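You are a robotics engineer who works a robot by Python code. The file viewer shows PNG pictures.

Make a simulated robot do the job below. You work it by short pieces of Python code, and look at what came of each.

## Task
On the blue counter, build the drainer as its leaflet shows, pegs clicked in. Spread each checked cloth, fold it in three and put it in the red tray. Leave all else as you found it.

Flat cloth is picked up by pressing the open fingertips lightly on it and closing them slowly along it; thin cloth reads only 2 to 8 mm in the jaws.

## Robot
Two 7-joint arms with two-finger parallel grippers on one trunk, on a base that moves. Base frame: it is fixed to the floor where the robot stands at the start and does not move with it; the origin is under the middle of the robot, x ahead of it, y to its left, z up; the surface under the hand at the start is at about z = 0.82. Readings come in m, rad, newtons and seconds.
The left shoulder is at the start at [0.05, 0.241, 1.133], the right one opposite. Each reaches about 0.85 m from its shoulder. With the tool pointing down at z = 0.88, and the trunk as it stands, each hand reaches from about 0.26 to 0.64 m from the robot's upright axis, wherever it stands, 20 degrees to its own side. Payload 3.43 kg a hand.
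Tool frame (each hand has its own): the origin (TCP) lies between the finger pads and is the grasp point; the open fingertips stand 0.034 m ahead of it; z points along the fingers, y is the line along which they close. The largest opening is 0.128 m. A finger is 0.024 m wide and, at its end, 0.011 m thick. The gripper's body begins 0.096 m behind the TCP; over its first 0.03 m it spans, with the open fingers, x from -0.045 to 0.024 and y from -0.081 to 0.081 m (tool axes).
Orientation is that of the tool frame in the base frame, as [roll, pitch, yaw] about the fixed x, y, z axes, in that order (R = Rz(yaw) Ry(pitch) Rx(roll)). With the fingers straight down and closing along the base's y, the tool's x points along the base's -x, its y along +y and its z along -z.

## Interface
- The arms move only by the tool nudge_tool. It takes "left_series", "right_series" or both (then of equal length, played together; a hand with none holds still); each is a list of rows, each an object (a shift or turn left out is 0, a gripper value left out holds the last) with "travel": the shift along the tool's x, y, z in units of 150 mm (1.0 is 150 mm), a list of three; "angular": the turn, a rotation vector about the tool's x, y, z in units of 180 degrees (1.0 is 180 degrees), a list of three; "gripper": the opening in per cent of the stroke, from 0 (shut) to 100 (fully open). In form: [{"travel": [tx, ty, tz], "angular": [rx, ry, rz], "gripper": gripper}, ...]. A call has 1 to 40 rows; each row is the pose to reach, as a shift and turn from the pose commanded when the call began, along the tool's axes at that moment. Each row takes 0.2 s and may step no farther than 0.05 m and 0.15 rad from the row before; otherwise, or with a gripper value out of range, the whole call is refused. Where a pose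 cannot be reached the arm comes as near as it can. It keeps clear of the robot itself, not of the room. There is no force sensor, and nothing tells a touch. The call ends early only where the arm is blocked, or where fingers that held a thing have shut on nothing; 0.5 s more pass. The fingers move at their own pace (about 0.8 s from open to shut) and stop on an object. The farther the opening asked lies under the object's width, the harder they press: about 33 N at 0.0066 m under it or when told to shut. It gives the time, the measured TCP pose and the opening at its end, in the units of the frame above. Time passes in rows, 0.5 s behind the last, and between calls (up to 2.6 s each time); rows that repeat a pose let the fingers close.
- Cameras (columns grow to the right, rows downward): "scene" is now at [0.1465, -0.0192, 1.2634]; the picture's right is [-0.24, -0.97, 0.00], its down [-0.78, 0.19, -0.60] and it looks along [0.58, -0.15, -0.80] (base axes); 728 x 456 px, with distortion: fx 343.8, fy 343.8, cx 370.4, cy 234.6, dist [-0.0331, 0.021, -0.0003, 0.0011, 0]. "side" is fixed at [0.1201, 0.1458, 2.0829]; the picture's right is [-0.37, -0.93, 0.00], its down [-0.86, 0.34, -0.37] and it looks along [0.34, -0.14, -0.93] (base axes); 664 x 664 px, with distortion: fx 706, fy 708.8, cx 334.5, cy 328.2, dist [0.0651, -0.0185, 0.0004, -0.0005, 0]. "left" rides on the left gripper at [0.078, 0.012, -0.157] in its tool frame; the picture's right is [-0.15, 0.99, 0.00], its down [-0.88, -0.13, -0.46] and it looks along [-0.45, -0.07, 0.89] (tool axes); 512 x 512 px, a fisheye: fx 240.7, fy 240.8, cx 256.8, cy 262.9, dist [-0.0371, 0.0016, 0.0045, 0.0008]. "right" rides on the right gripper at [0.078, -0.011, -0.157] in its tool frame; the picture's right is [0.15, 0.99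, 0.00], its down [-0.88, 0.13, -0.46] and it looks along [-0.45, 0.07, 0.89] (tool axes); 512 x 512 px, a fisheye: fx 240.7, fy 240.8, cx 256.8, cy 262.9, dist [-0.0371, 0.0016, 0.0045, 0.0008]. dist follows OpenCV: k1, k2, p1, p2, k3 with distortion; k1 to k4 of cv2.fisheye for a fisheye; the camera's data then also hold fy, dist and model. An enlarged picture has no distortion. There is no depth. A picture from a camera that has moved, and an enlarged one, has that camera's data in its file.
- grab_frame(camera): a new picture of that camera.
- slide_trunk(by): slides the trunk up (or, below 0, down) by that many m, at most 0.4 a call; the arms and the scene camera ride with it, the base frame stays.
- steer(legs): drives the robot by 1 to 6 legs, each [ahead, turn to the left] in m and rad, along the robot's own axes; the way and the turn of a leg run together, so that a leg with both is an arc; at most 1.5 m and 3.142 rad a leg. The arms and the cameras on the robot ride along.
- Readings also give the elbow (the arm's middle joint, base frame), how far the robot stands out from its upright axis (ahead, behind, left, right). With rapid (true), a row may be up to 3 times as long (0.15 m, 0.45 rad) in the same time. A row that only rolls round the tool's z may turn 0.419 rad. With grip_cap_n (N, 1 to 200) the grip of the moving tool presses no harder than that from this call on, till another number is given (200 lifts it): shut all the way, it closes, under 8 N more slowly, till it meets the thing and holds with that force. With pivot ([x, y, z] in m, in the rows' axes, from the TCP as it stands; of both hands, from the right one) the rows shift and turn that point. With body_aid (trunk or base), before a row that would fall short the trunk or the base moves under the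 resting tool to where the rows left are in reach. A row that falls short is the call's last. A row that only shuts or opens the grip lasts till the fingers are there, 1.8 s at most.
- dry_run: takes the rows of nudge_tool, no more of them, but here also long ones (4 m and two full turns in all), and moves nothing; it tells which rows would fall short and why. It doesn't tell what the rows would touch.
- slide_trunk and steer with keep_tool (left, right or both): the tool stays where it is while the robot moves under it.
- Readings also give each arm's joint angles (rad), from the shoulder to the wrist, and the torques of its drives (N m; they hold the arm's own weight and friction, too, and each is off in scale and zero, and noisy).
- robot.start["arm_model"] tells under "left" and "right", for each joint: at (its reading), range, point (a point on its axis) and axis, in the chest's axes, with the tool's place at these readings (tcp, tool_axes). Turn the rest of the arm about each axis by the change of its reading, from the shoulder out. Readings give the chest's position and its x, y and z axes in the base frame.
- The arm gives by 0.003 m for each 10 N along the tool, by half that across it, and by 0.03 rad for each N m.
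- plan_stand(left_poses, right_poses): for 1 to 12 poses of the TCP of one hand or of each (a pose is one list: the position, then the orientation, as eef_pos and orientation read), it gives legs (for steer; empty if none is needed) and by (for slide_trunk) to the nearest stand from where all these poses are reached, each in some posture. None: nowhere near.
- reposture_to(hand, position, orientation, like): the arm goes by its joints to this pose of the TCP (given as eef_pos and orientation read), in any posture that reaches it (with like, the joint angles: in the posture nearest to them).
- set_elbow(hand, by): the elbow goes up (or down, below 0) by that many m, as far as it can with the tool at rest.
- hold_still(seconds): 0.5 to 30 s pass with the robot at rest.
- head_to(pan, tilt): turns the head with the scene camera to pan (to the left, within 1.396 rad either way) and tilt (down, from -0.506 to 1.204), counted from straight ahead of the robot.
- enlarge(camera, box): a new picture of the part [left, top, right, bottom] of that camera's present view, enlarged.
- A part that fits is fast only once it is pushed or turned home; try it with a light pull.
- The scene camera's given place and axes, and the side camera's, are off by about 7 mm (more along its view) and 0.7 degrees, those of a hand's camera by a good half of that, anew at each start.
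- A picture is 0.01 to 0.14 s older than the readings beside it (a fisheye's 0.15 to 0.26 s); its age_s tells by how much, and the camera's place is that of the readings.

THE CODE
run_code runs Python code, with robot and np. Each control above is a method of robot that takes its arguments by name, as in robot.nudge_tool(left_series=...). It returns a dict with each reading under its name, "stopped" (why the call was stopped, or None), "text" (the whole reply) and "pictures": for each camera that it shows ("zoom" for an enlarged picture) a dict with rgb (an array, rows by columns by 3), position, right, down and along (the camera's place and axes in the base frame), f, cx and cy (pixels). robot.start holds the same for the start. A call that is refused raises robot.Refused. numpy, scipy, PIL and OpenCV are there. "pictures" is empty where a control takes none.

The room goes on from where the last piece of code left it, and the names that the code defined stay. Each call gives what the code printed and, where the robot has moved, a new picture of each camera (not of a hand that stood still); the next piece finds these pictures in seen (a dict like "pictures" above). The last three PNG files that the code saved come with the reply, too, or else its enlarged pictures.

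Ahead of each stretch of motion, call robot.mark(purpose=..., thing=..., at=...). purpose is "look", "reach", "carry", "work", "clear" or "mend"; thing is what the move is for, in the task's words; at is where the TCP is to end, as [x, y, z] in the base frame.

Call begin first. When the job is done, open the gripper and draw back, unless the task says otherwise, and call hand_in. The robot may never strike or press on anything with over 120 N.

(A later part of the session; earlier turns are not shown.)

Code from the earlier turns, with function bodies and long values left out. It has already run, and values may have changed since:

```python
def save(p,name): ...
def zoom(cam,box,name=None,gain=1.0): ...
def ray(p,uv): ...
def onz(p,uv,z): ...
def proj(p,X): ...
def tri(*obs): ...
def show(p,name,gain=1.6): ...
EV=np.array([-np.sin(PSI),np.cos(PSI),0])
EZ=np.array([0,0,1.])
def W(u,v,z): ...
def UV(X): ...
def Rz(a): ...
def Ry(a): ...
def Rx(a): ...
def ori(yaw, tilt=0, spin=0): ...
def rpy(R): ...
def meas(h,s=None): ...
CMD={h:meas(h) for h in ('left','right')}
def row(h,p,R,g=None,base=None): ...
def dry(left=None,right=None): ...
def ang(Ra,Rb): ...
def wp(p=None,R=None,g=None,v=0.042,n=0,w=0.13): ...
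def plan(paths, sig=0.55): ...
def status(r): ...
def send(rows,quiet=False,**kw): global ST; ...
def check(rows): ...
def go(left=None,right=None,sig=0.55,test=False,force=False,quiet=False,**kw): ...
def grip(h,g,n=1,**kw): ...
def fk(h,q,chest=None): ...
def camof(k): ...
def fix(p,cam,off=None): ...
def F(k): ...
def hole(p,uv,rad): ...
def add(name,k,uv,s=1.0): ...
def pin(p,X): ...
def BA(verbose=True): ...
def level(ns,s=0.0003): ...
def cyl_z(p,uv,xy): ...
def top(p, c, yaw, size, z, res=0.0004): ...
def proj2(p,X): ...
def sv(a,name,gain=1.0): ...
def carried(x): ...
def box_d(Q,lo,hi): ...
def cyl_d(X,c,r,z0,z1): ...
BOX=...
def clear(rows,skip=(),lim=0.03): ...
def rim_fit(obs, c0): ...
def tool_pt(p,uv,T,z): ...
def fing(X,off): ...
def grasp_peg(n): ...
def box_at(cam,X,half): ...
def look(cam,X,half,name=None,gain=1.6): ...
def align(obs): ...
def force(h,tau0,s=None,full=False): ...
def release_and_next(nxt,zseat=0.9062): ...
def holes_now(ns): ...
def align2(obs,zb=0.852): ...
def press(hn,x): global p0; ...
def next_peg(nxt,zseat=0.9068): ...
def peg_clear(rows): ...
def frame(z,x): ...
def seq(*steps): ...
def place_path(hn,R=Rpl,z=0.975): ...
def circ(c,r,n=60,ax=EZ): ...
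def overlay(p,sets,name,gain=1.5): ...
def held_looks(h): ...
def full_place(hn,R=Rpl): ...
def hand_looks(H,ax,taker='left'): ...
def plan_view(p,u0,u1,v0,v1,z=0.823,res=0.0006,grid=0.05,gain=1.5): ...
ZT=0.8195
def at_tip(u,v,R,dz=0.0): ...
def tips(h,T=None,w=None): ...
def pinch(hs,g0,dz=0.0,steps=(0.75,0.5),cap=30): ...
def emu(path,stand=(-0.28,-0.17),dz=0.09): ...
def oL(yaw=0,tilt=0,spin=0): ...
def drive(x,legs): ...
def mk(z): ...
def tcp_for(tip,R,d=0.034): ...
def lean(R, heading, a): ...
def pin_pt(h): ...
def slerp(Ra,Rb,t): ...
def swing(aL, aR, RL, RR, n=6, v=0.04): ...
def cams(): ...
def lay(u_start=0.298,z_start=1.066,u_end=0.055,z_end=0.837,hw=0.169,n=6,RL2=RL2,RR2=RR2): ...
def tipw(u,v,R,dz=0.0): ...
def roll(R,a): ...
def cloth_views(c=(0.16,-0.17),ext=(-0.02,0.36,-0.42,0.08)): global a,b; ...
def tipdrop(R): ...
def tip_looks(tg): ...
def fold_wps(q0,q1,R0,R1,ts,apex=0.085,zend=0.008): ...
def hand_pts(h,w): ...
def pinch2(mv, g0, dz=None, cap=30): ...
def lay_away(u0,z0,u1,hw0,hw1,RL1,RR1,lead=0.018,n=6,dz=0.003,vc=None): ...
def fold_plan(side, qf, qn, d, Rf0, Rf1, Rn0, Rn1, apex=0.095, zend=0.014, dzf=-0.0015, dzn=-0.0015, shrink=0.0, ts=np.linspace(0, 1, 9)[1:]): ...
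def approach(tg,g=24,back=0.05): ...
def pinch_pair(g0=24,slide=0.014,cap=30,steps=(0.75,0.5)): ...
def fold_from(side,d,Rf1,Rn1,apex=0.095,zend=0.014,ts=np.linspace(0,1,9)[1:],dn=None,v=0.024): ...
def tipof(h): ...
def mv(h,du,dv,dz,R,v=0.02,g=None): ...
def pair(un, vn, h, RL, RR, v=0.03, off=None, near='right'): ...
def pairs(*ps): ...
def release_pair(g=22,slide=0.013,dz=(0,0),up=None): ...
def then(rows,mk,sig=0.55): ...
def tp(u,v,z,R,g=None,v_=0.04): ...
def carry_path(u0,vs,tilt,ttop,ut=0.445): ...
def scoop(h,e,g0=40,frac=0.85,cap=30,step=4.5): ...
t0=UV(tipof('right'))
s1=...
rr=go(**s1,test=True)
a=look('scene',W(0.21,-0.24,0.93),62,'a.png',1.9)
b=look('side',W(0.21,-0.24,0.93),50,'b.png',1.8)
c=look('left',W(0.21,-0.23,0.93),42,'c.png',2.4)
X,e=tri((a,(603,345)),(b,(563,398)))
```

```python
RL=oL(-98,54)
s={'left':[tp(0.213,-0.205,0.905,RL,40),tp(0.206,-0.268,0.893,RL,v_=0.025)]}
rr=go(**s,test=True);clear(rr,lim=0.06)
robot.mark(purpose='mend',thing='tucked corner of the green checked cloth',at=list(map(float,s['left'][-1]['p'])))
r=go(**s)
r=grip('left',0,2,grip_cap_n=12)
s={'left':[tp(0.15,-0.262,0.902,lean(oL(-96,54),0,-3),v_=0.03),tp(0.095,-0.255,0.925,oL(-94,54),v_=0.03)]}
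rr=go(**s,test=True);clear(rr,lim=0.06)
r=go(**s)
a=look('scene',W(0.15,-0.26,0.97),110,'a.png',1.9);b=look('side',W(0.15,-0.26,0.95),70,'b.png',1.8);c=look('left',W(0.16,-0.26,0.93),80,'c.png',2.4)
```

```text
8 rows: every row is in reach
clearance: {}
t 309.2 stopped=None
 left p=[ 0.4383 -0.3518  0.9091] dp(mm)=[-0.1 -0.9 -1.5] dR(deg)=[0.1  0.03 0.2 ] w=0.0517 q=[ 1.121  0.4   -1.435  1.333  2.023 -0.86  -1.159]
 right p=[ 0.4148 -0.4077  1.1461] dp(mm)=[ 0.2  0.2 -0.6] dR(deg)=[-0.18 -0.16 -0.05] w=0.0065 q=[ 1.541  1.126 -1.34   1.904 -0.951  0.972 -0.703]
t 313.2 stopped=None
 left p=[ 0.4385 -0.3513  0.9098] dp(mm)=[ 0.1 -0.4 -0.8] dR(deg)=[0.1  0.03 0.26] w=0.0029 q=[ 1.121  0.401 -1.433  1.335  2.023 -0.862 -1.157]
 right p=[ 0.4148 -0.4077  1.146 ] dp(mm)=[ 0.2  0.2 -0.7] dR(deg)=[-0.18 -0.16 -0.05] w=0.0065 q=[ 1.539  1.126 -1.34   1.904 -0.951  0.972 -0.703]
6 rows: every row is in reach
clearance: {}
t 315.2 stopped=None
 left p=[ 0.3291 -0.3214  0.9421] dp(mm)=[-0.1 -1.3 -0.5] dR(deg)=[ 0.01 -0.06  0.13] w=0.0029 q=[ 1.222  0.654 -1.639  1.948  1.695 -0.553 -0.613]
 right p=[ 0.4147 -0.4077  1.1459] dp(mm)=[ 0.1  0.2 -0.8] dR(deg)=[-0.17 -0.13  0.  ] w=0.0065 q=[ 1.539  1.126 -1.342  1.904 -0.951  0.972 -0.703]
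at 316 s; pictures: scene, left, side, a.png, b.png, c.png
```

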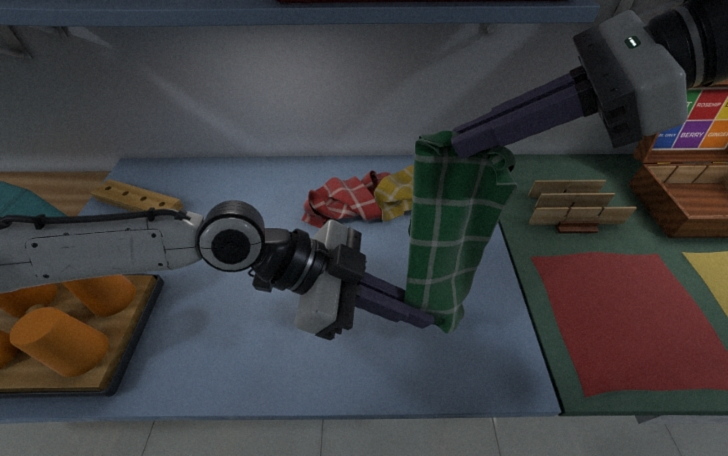

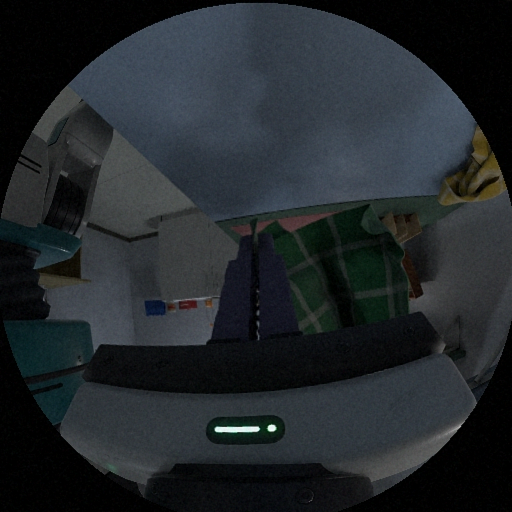

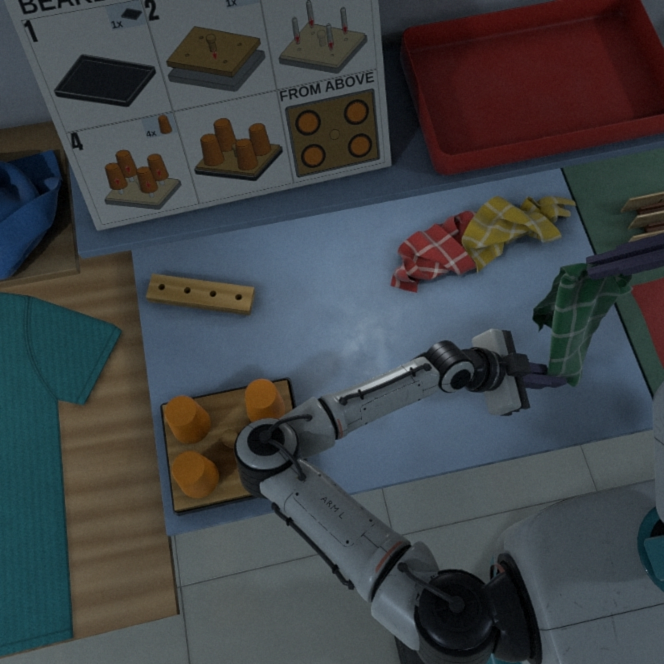

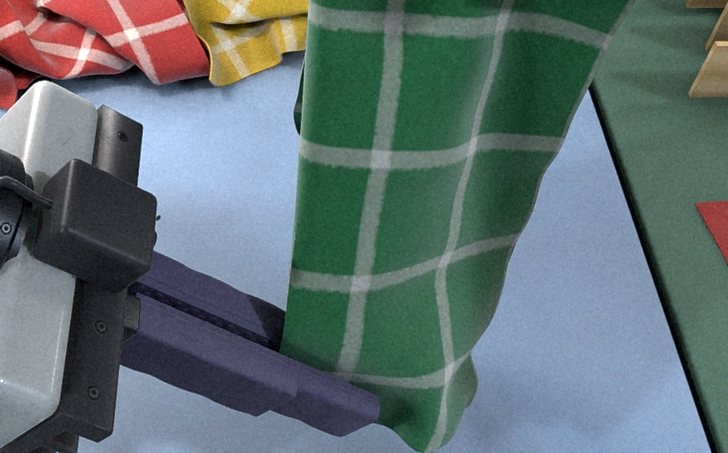

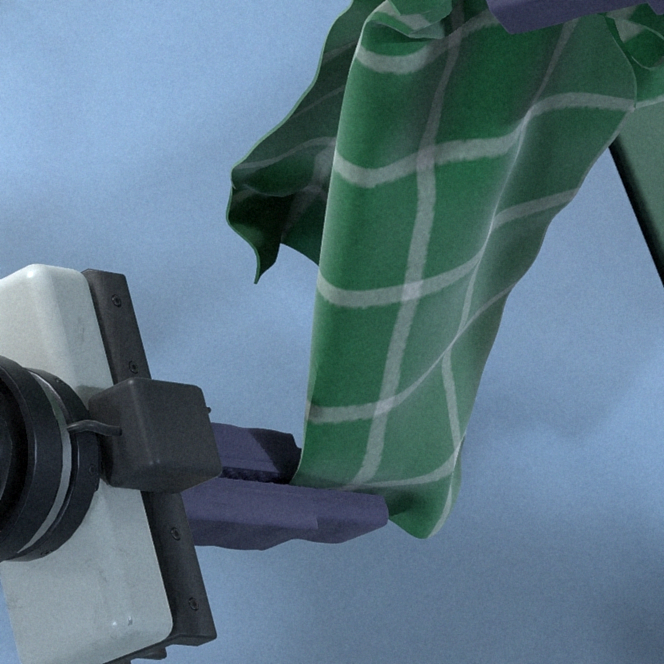

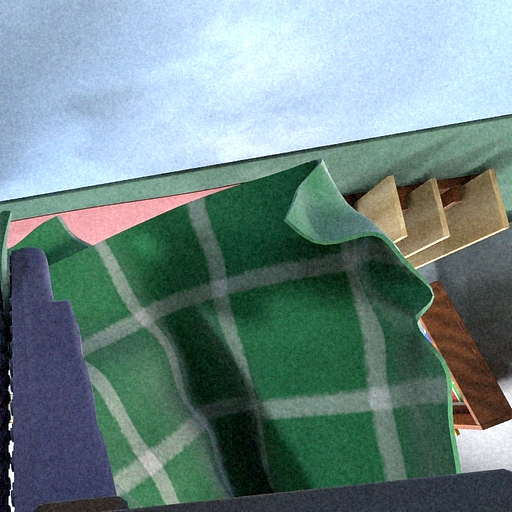

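```python
s={'left':[tp(0.15,-0.262,0.900,oL(-96,54),v_=0.03),tp(0.195,-0.266,0.891,oL(-98,54),v_=0.03)]}
rows=plan(s)
rows['left']+=[(*rows['left'][-1][:2],30)]
allr=then(rows,lambda:{'left':[tp(0.200,-0.20,0.895,oL(-98,54),v_=0.03),tp(0.24,-0.13,0.90,oL(-90,45))]})
print(check(allr));clear(allr,lim=0.06)
robot.mark(purpose='clear',thing='folded green checked cloth',at=list(map(float,allr['left'][-1][0])))
r=send(allr,grip_cap_n=30)
a=look('scene',W(0.2,-0.27,0.97),110,'a.png',1.9);b=look('side',W(0.2,-0.26,0.95),60,'b.png',1.8);c=look('left',W(0.21,-0.25,0.92),60,'c.png',2.4)
```

```text
every row is in reach
clearance: {'l:counter': (0.059, 5)}
t 319.3 stopped=None
 left p=[ 0.4902 -0.2226  0.9205] dp(mm)=[ 0.3 -0.4 -0.7] dR(deg)=[-0.18  0.18  0.21] w=0.0388 q=[ 1.223  0.695 -1.48   1.461  2.009 -0.925 -1.08 ]
 right p=[ 0.4148 -0.4078  1.146 ] dp(mm)=[ 0.2  0.1 -0.7] dR(deg)=[-0.17 -0.13  0.  ] w=0.0065 q=[ 1.539  1.126 -1.342  1.904 -0.951  0.972 -0.703]
at 319 s; pictures: scene, left, side, a.png, b.png, c.png
```

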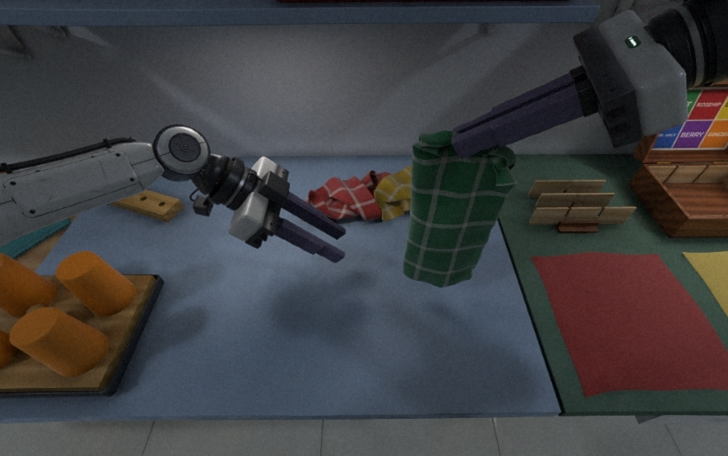

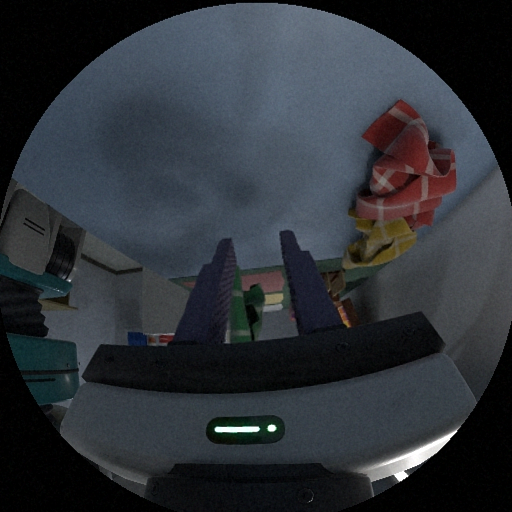

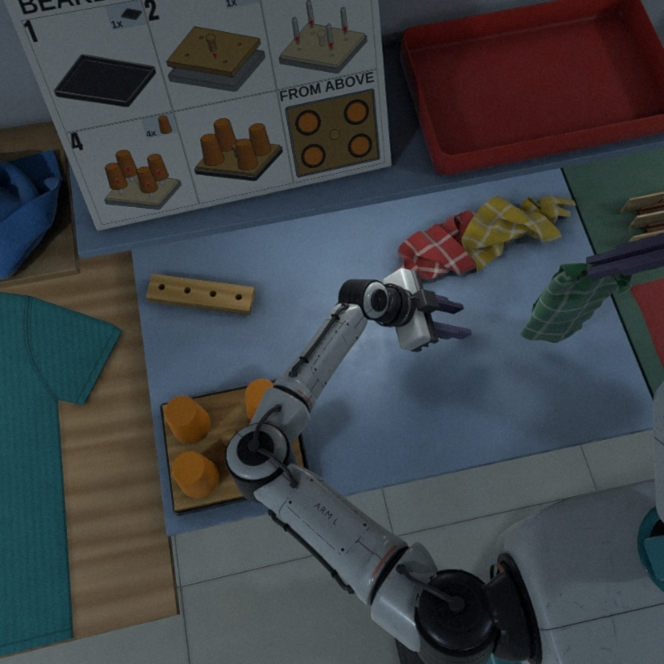

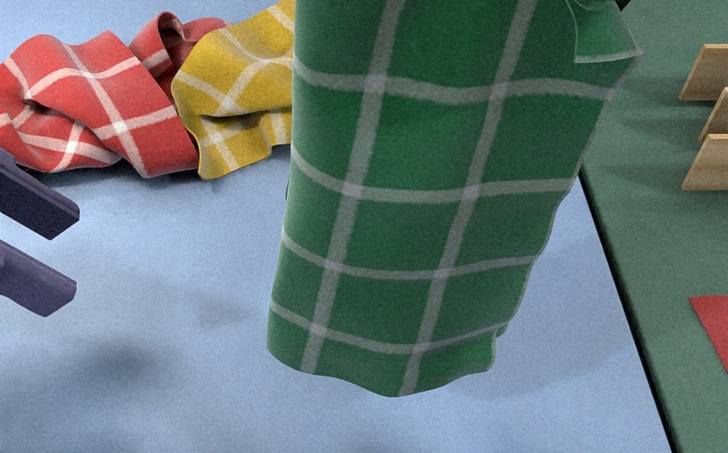

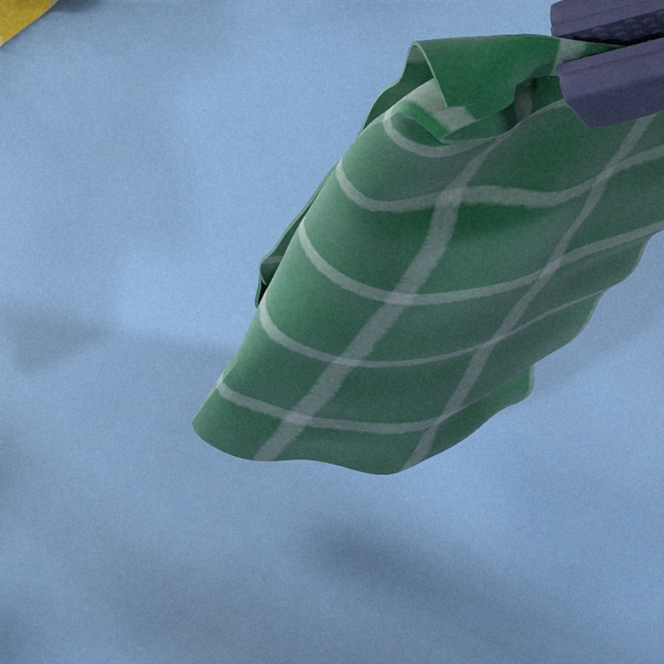

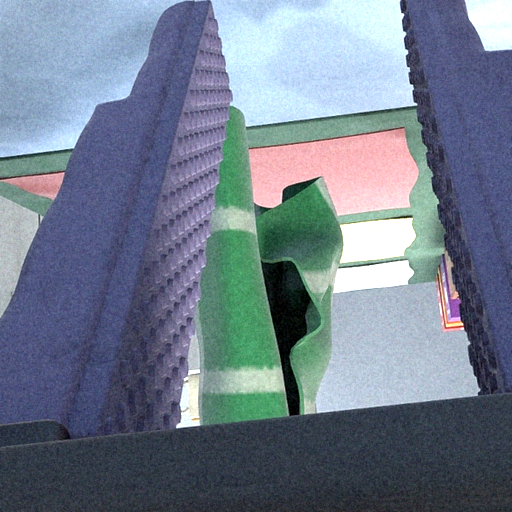

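```python
robot.mark(purpose='look',thing='red tray',at=list(map(float,CMD['right'][0])))
r=robot.head_to(pan=-0.1,tilt=0.25);ST=r
a=look('side',W(0.45,-0.24,1.25),170)
sv(plan_view(a,0.30,0.60,-0.46,-0.02,z=1.273),'a.png');sv(plan_view(a,0.30,0.60,-0.46,-0.02,z=1.228),'b.png')
c=look('scene',W(0.45,-0.24,1.27),150,'c.png',1.6)
```

```text
at 321 s; pictures: scene, side, a.png, b.png, c.png
```

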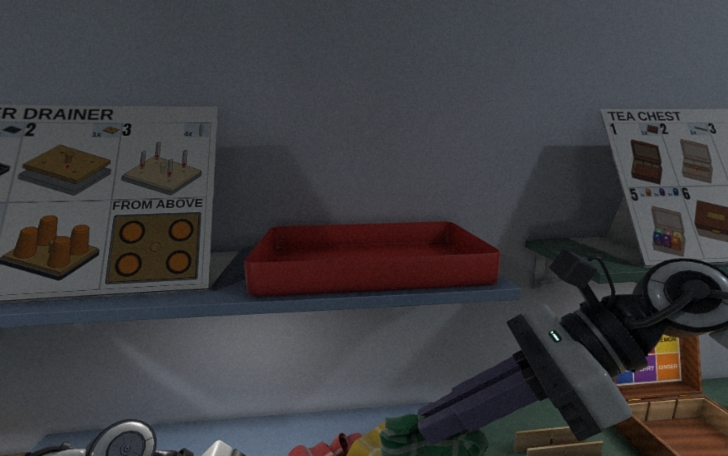

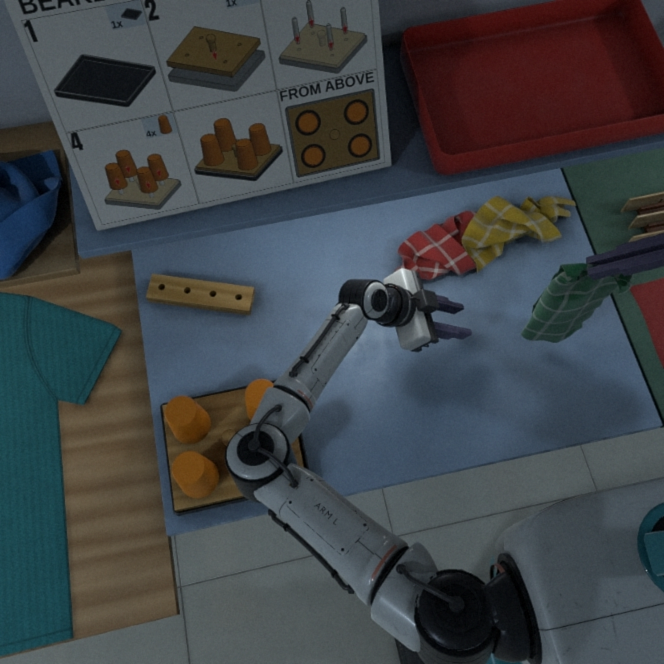

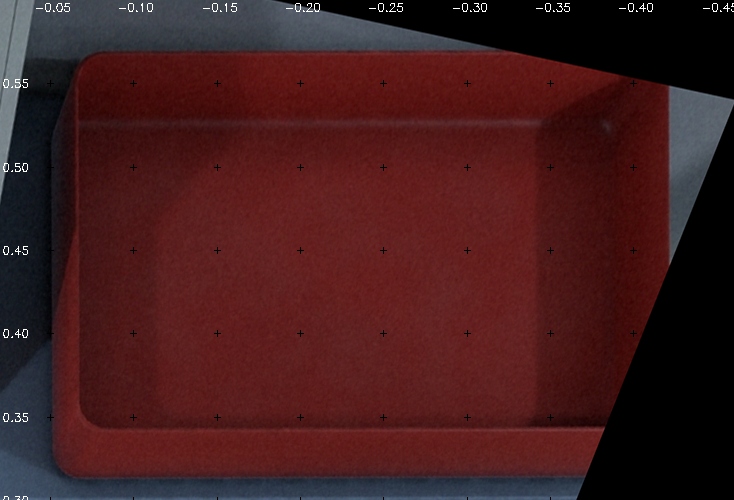

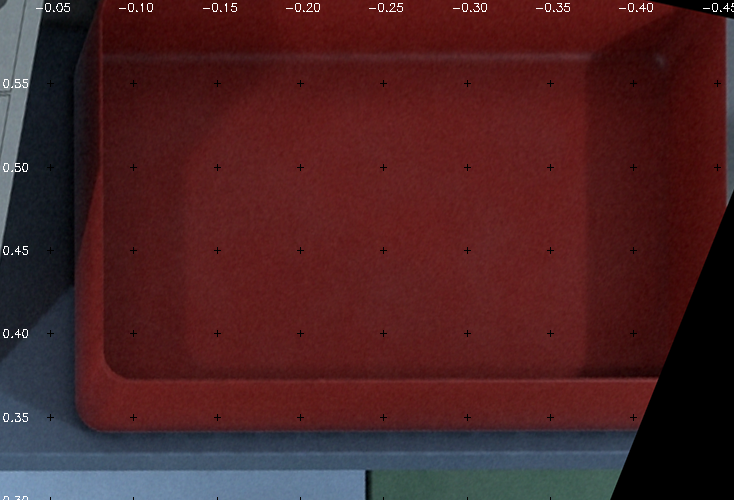

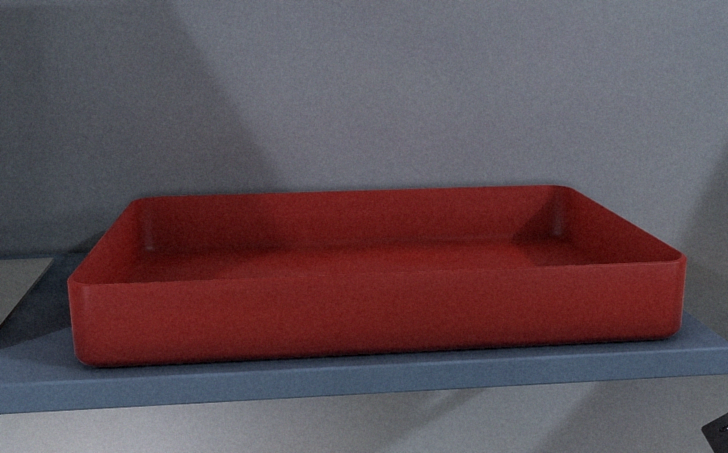

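```python
BOX['rimF']=([0.342,-0.42,1.22],[0.347,-0.066,1.274]);BOX['rimL']=([0.342,-0.070,1.22],[0.568,-0.065,1.274]);BOX['rimR']=([0.342,-0.422,1.22],[0.568,-0.417,1.274])
def to_tray(ut,t1,t2,zf=1.228,hang=0.257):
    return {'right':[tp(0.21,-0.31,1.30,oL(54,55,180)),tp(0.235,-0.35,1.49,oL(28,56,180)),tp(0.31,-0.365,1.548,oL(10,t1-3,180),v_=0.035),tp(0.435,-0.378,1.545,oL(0,t1,180),v_=0.03),tp(ut,-0.385,zf+hang+0.008,oL(0,t2,180),v_=0.02)]}
def lay_tray(ut,t2,zf=1.228,hang=0.257,zend=0.024,v1=-0.135):
    return {'right':[tp(ut,-0.352,zf+hang-0.010,oL(0,t2,180),v_=0.022),tp(ut,-0.25,zf+0.145,oL(0,56,180),v_=0.026),tp(ut,v1,zf+zend,oL(0,54,180),v_=0.026)]}
for ut,t1,t2 in ((0.468,62,60),(0.468,64,62),(0.46,62,58),(0.46,63,60),(0.455,62,58)):
    rr=seq(to_tray(ut,t1,t2),lay_tray(ut,t2));rr={'right':rr['right']};print(ut,t1,t2,len(rr['right']),check(rr)[:200]);clear(rr,lim=0.05)
```

```text
0.468 62 60 37 every row is in reach
clearance: {'r:shelf': (0.017, 36), 'r:leaflet': (0.044, 36), 'r:rimF': (0.016, 36), 'r:rimL': (0.016, 36)}
0.468 64 62 37 every row is in reach
clearance: {'r:shelf': (0.017, 36), 'r:leaflet': (0.044, 36), 'r:rimF': (0.016, 36), 'r:rimL': (0.016, 36)}
0.46 62 58 37 right hand would fall short: row 18, 19 (row 18: the arm is stretched; short by 0.005 m and 0.0 rad; another posture of the arm reaches the last pose; with body_aid the robot looks for a place from wh
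clearance: {'r:shelf': (0.017, 36), 'r:leaflet': (0.044, 36), 'r:rimF': (0.019, 36), 'r:rimL': (0.019, 36)}
0.46 63 60 37 every row is in reach
clearance: {'r:shelf': (0.017, 36), 'r:leaflet': (0.044, 36), 'r:rimF': (0.019, 36), 'r:rimL': (0.019, 36)}
0.455 62 58 37 every row is in reach
clearance: {'r:shelf': (0.017, 36), 'r:leaflet': (0.044, 36), 'r:rimF': (0.022, 36), 'r:rimL': (0.022, 36)}
at 321 s; pictures: scene, side
```

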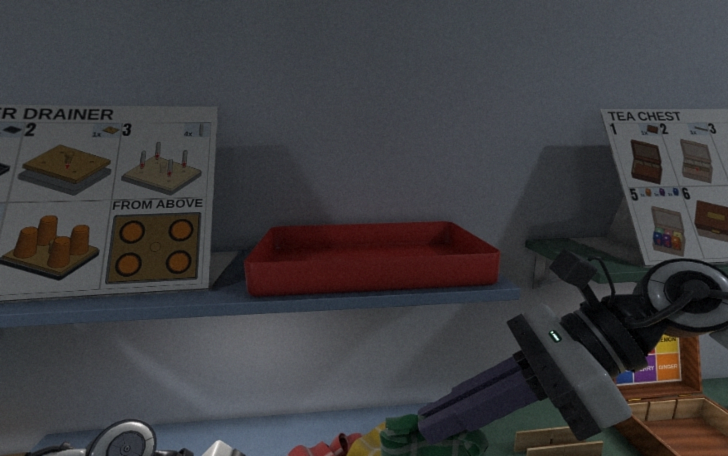

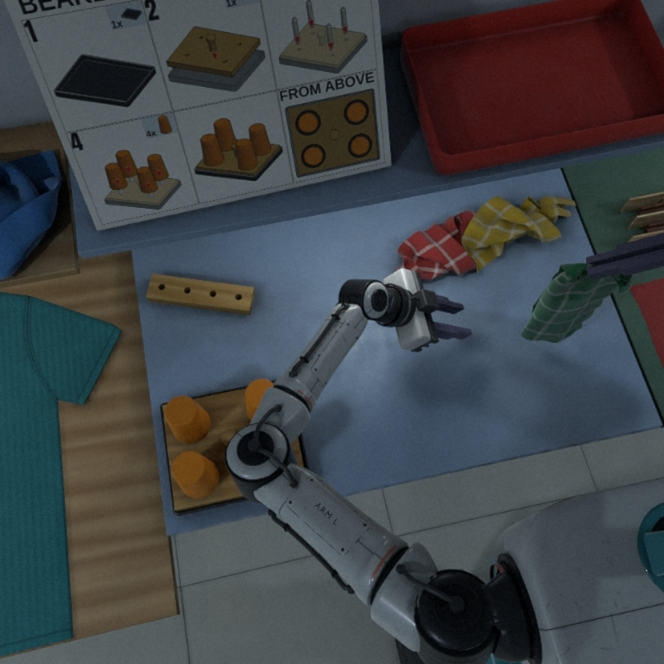

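```python
def to_tray(ut,t1,t2,zf=1.228,hang=0.257):
    return {'right':[tp(0.205,-0.31,1.30,oL(54,55,180)),tp(0.225,-0.345,1.50,oL(30,56,180)),tp(0.275,-0.36,1.553,oL(14,t1-4,180),v_=0.033),tp(0.36,-0.372,1.553,oL(4,t1-1,180),v_=0.028),tp(0.435,-0.378,1.545,oL(0,t1,180),v_=0.025),tp(ut,-0.385,zf+hang+0.010,oL(0,t2,180),v_=0.018)]}
s=to_tray(0.46,63,60)
rr=go(**s,test=True);clear(rr,lim=0.06)
robot.mark(purpose='carry',thing='folded green checked cloth to the red tray',at=list(map(float,s['right'][-1]['p'])))
r=go(**s,sig=0.7)
a=look('scene',W(0.45,-0.36,1.36),150,'a.png',1.7);b=look('side',W(0.45,-0.36,1.3),90,'b.png',1.6)
```

```text
23 rows: every row is in reach
clearance: {}
t 325.9 stopped=None
 left p=[ 0.4901 -0.2227  0.9204] dp(mm)=[ 0.2 -0.5 -0.8] dR(deg)=[-0.18  0.18  0.21] w=0.0388 q=[ 1.223  0.695 -1.478  1.461  2.009 -0.927 -1.082]
 right p=[ 0.6388 -0.5251  1.5089] dp(mm)=[ 0.7  0.4 -1.1] dR(deg)=[ 0.05  0.   -0.1 ] w=0.0059 q=[ 2.288  0.147 -1.496  0.4   -1.726  1.281  0.267]
at 326 s; pictures: scene, right, side, a.png, b.png
```

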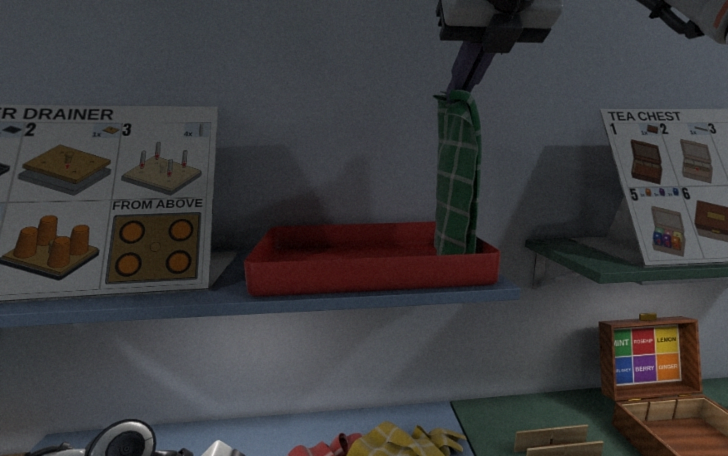

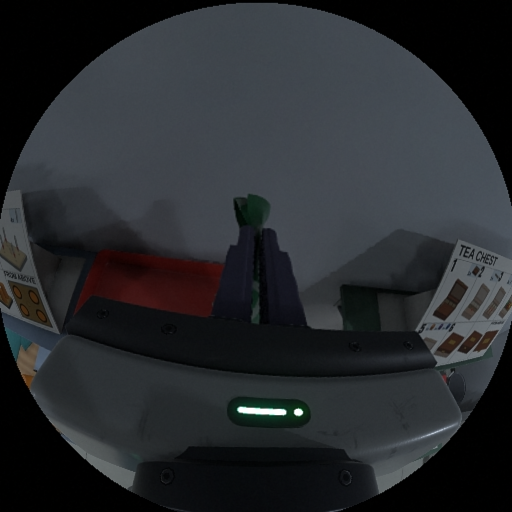

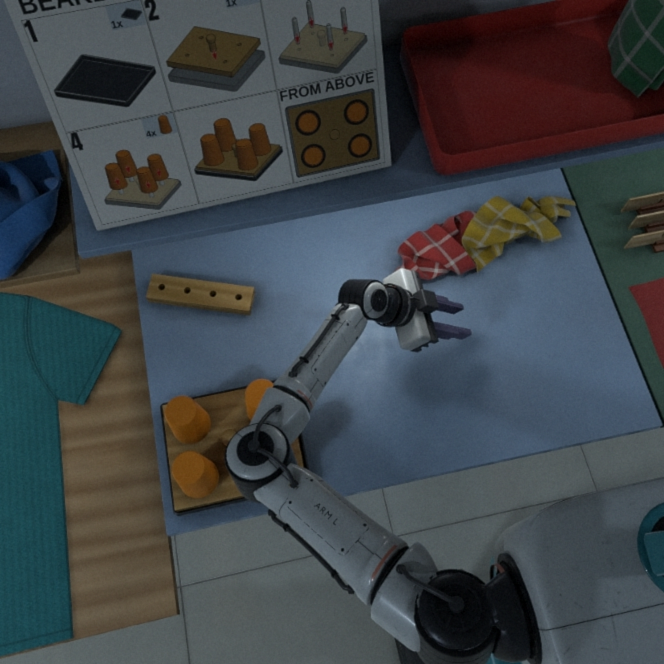

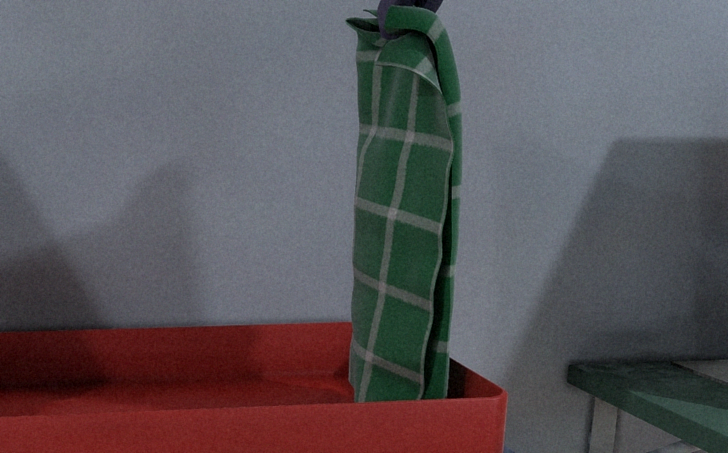

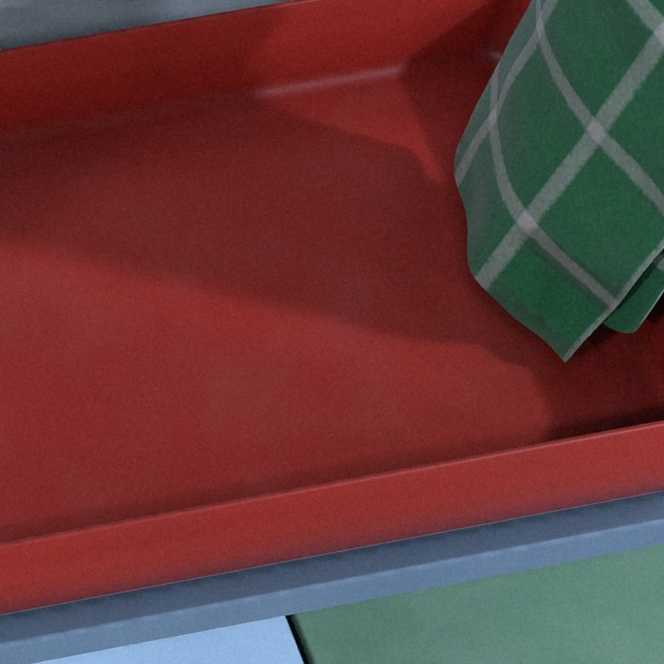

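```python
X,e=tri((a,(369,357)),(b,(526,222)));print(UV(X),e)
X,e=tri((a,(423,379)),(b,(615,303)));print(UV(X),e)
for z in (1.228,1.238): print(UV(onz(b,(565,360),z)))
```

```text
[ 0.4445 -0.3663  1.2711] [0.0002, 0.0002]
[ 0.4048 -0.3901  1.2651] [0.0, 0.0]
[ 0.4091 -0.3867  1.228 ]
[ 0.4021 -0.3799  1.238 ]
at 326 s; pictures: none, as the robot has not moved
```

```python
def lay_tray(ut,t2,zf=1.228,hang=0.265,zend=0.024,v1=-0.122):
    return {'right':[tp(ut,-0.345,zf+hang-0.010,oL(0,t2,180),v_=0.022),tp(ut,-0.24,zf+0.148,oL(0,57,180),v_=0.026),tp(ut,v1,zf+zend,oL(0,54,180),v_=0.026)]}
s=lay_tray(0.458,60)
rr=go(**s,test=True);clear(rr,lim=0.06)
robot.mark(purpose='carry',thing='folded green checked cloth into the red tray',at=list(map(float,s['right'][-1]['p'])))
r=go(**s)
def tray_views(z=1.233):
    global a,b
    b=look('side',W(0.45,-0.24,1.25),150);sv(plan_view(b,0.32,0.60,-0.44,-0.04,z=z,gain=1.9),'a.png')
    a=look('scene',W(0.45,-0.24,1.26),135,'b.png',1.9)
tray_views();look('right',W(0.46,-0.2,1.235),130,'c.png',1.9)
```

```text
16 rows: every row is in reach
clearance: {'r:shelf': (0.017, 15), 'r:leaflet': (0.031, 15), 'r:rimF': (0.02, 15), 'r:rimL': (0.02, 15)}
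t 330.4 stopped=None
 left p=[ 0.49   -0.2227  0.9204] dp(mm)=[ 0.1 -0.5 -0.8] dR(deg)=[-0.18  0.18  0.21] w=0.0388 q=[ 1.223  0.695 -1.478  1.461  2.009 -0.927 -1.082]
 right p=[ 0.6793 -0.2651  1.2694] dp(mm)=[ 0.2  0.6 -0.2] dR(deg)=[0.12 0.01 0.22] w=0.0059 q=[ 1.997 -0.141 -1.674  0.792 -1.937  1.203  1.031]
at 330 s; pictures: scene, right, side, a.png, b.png, c.png
```

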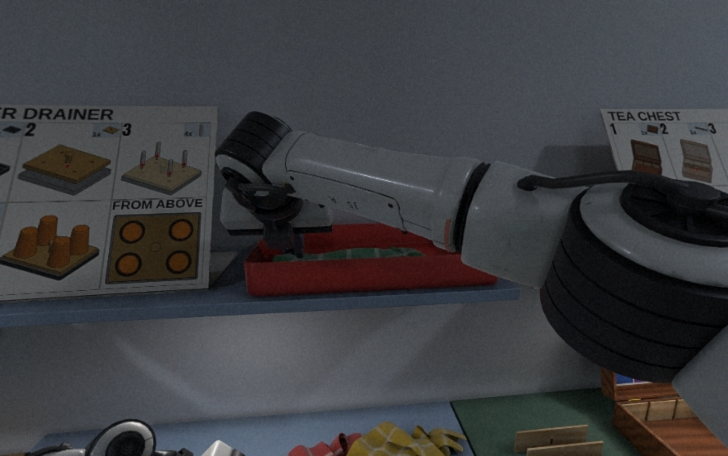

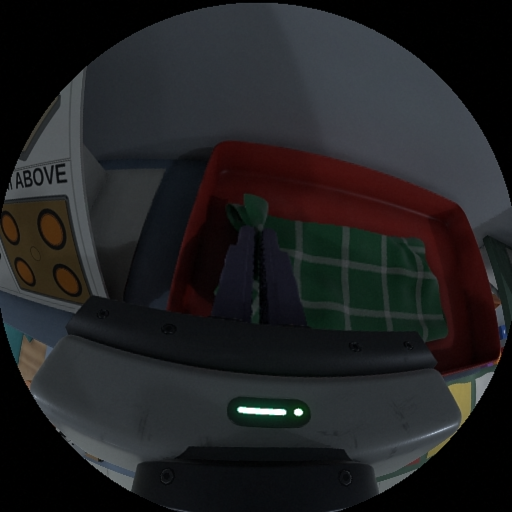

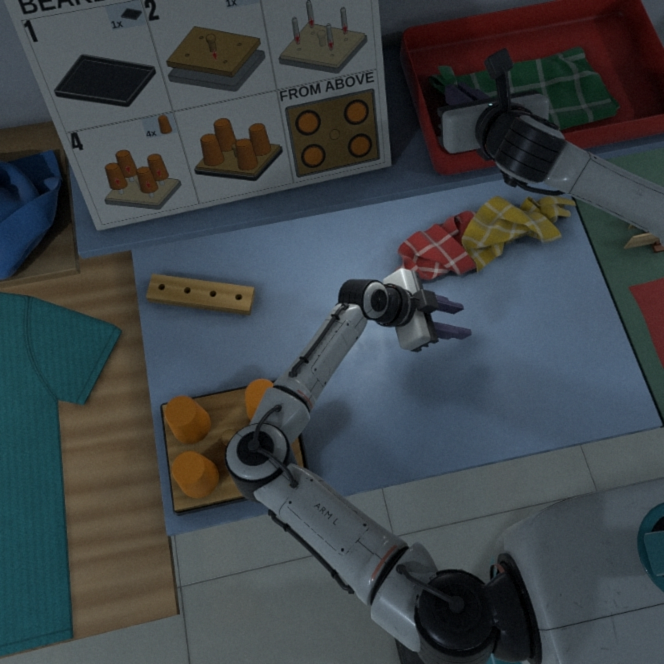

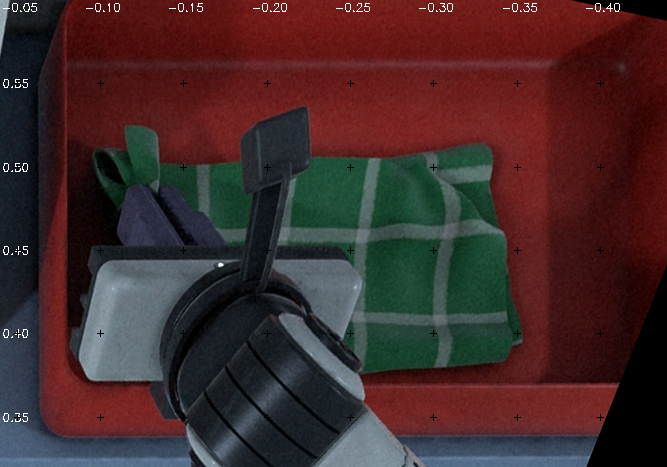

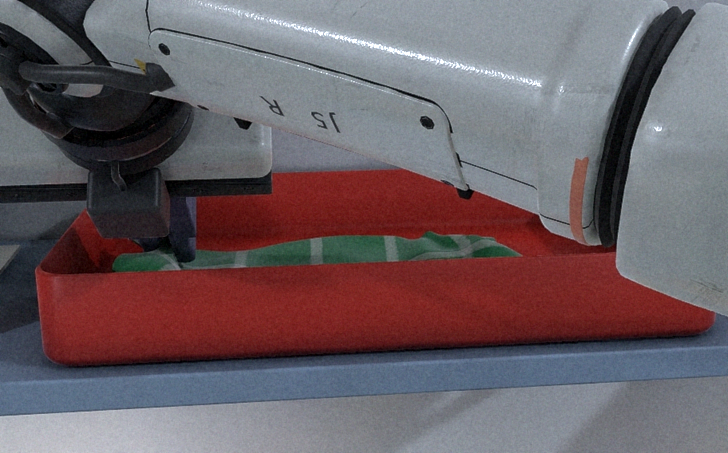

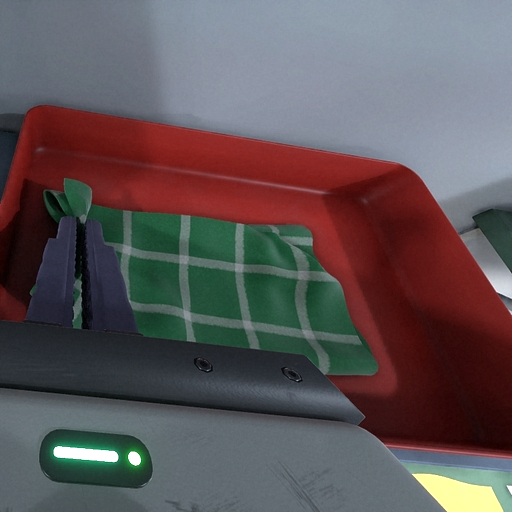

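```python
p,R=CMD['right'];q=p-0.006*EZ
rows={'right':[(q,R,0),(q,R,24),(q+0.006*EV,R,28),(q+0.009*EV+0.004*EZ,R,28)]}
allr=then(rows,lambda:{'right':[tp(0.452,-0.113,1.285,oL(0,54,180),v_=0.025),tp(0.40,-0.17,1.345,oL(5,54,180))]})
print(check(allr));clear(allr,lim=0.04)
robot.mark(purpose='clear',thing='folded green checked cloth',at=list(map(float,allr['right'][-1][0])))
r=send(allr)
tray_views();look('right',W(0.46,-0.22,1.235),130,'c.png',1.9)
```

```text
every row is in reach
clearance: {'r:shelf': (0.011, 0), 'r:leaflet': (0.022, 3), 'r:rimF': (0.016, 0), 'r:rimL': (0.007, 3)}
t 333.4 stopped=None
 left p=[ 0.49   -0.2227  0.9204] dp(mm)=[ 0.1 -0.5 -0.8] dR(deg)=[-0.29  0.19  0.21] w=0.0388 q=[ 1.223  0.695 -1.478  1.461  2.009 -0.925 -1.082]
 right p=[ 0.6139 -0.3055  1.3625] dp(mm)=[-0.2  0.6 -0.1] dR(deg)=[-0.12  0.09  0.16] w=0.0357 q=[ 2.18   0.108 -1.585  1.096 -1.805  1.319  0.955]
at 333 s; pictures: scene, right, side, a.png, b.png, c.png
```

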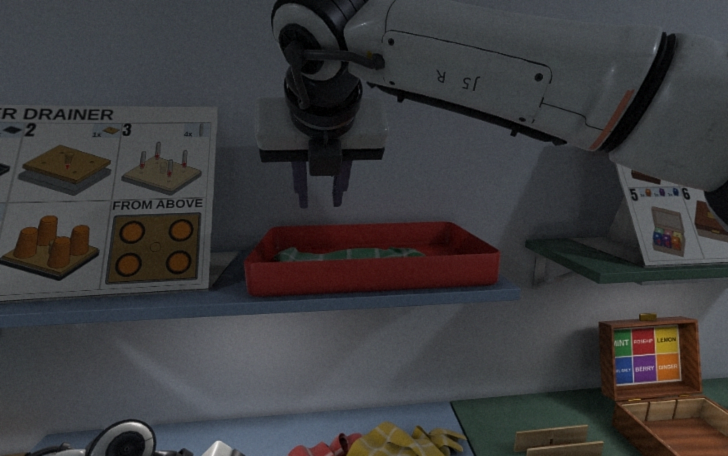

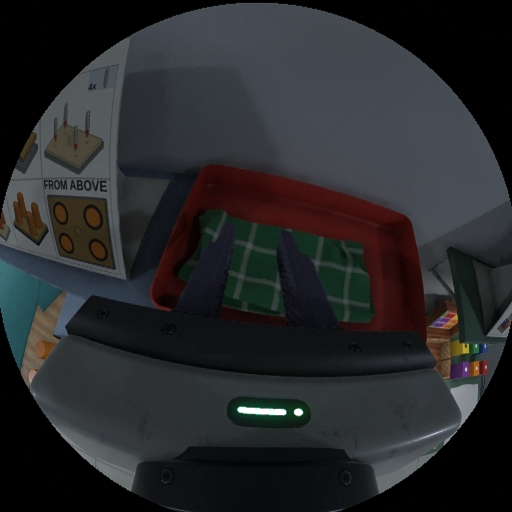

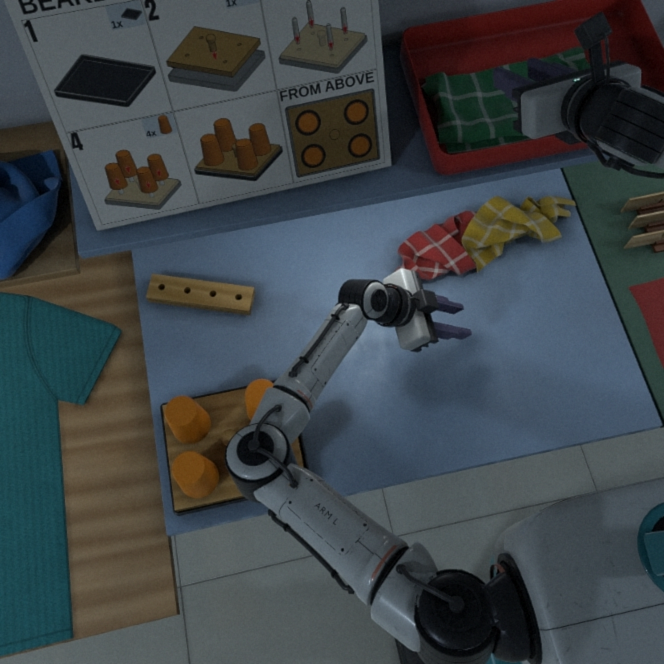

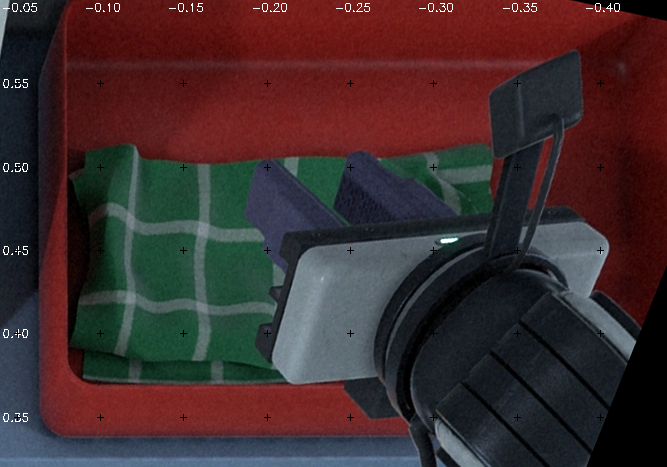

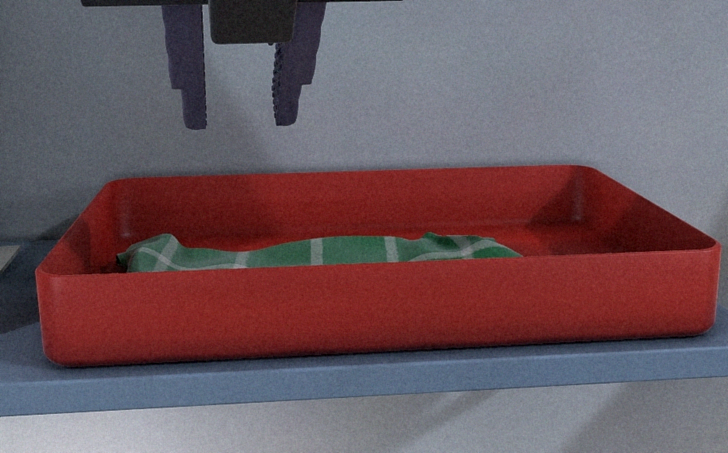

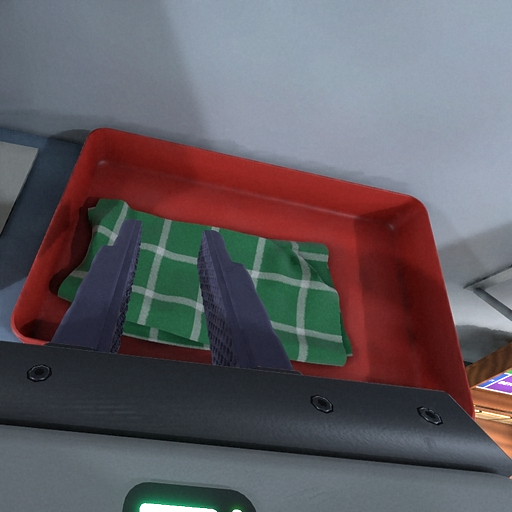

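```python
a=look('right',W(0.485,-0.315,1.24),42,'a.png',2.4)
b=look('scene',W(0.485,-0.315,1.245),45,'b.png',2.2)
c=look('right',W(0.45,-0.22,1.235),110);sv(plan_view(c,0.34,0.56,-0.40,-0.05,z=1.236,gain=2.2),'c.png')
```

```text
at 333 s; pictures: a.png, b.png, c.png
```

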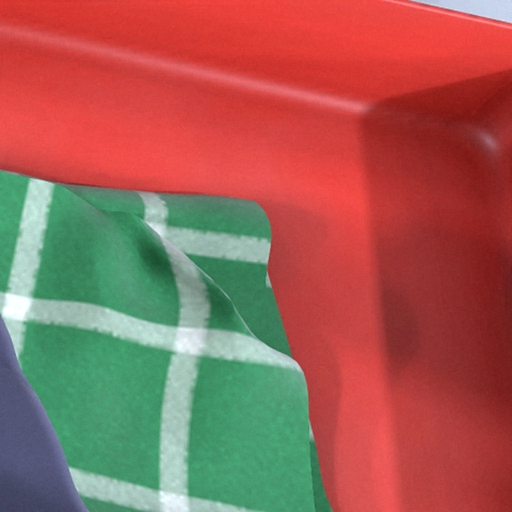

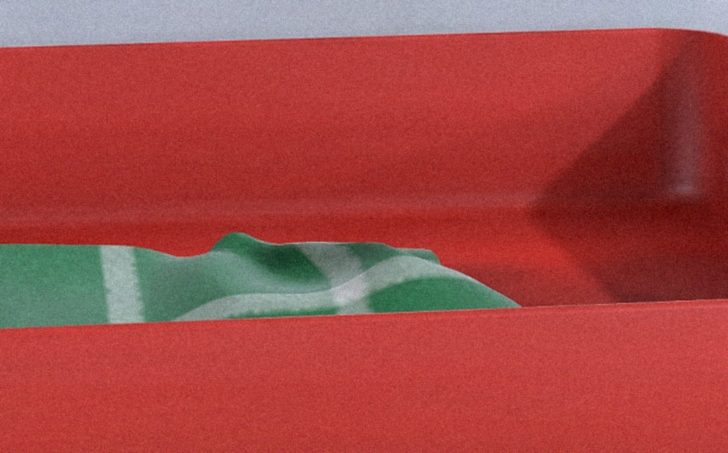

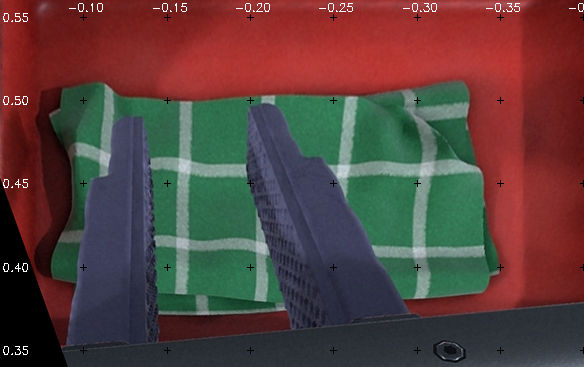

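```python
robot.mark(purpose='look',thing='yellow checked cloth',at=list(map(float,CMD['left'][0])))
r=robot.head_to(pan=0.0,tilt=0.88);ST=r
a=look('scene',W(0.41,-0.29,0.83),70,'a.png',1.6)
b=look('side',W(0.41,-0.29,0.83),62,'b.png',1.6)
c=look('left',W(0.39,-0.25,0.83),50,'c.png',2.2)
```

```text
at 335 s; pictures: scene, side, a.png, b.png, c.png
```

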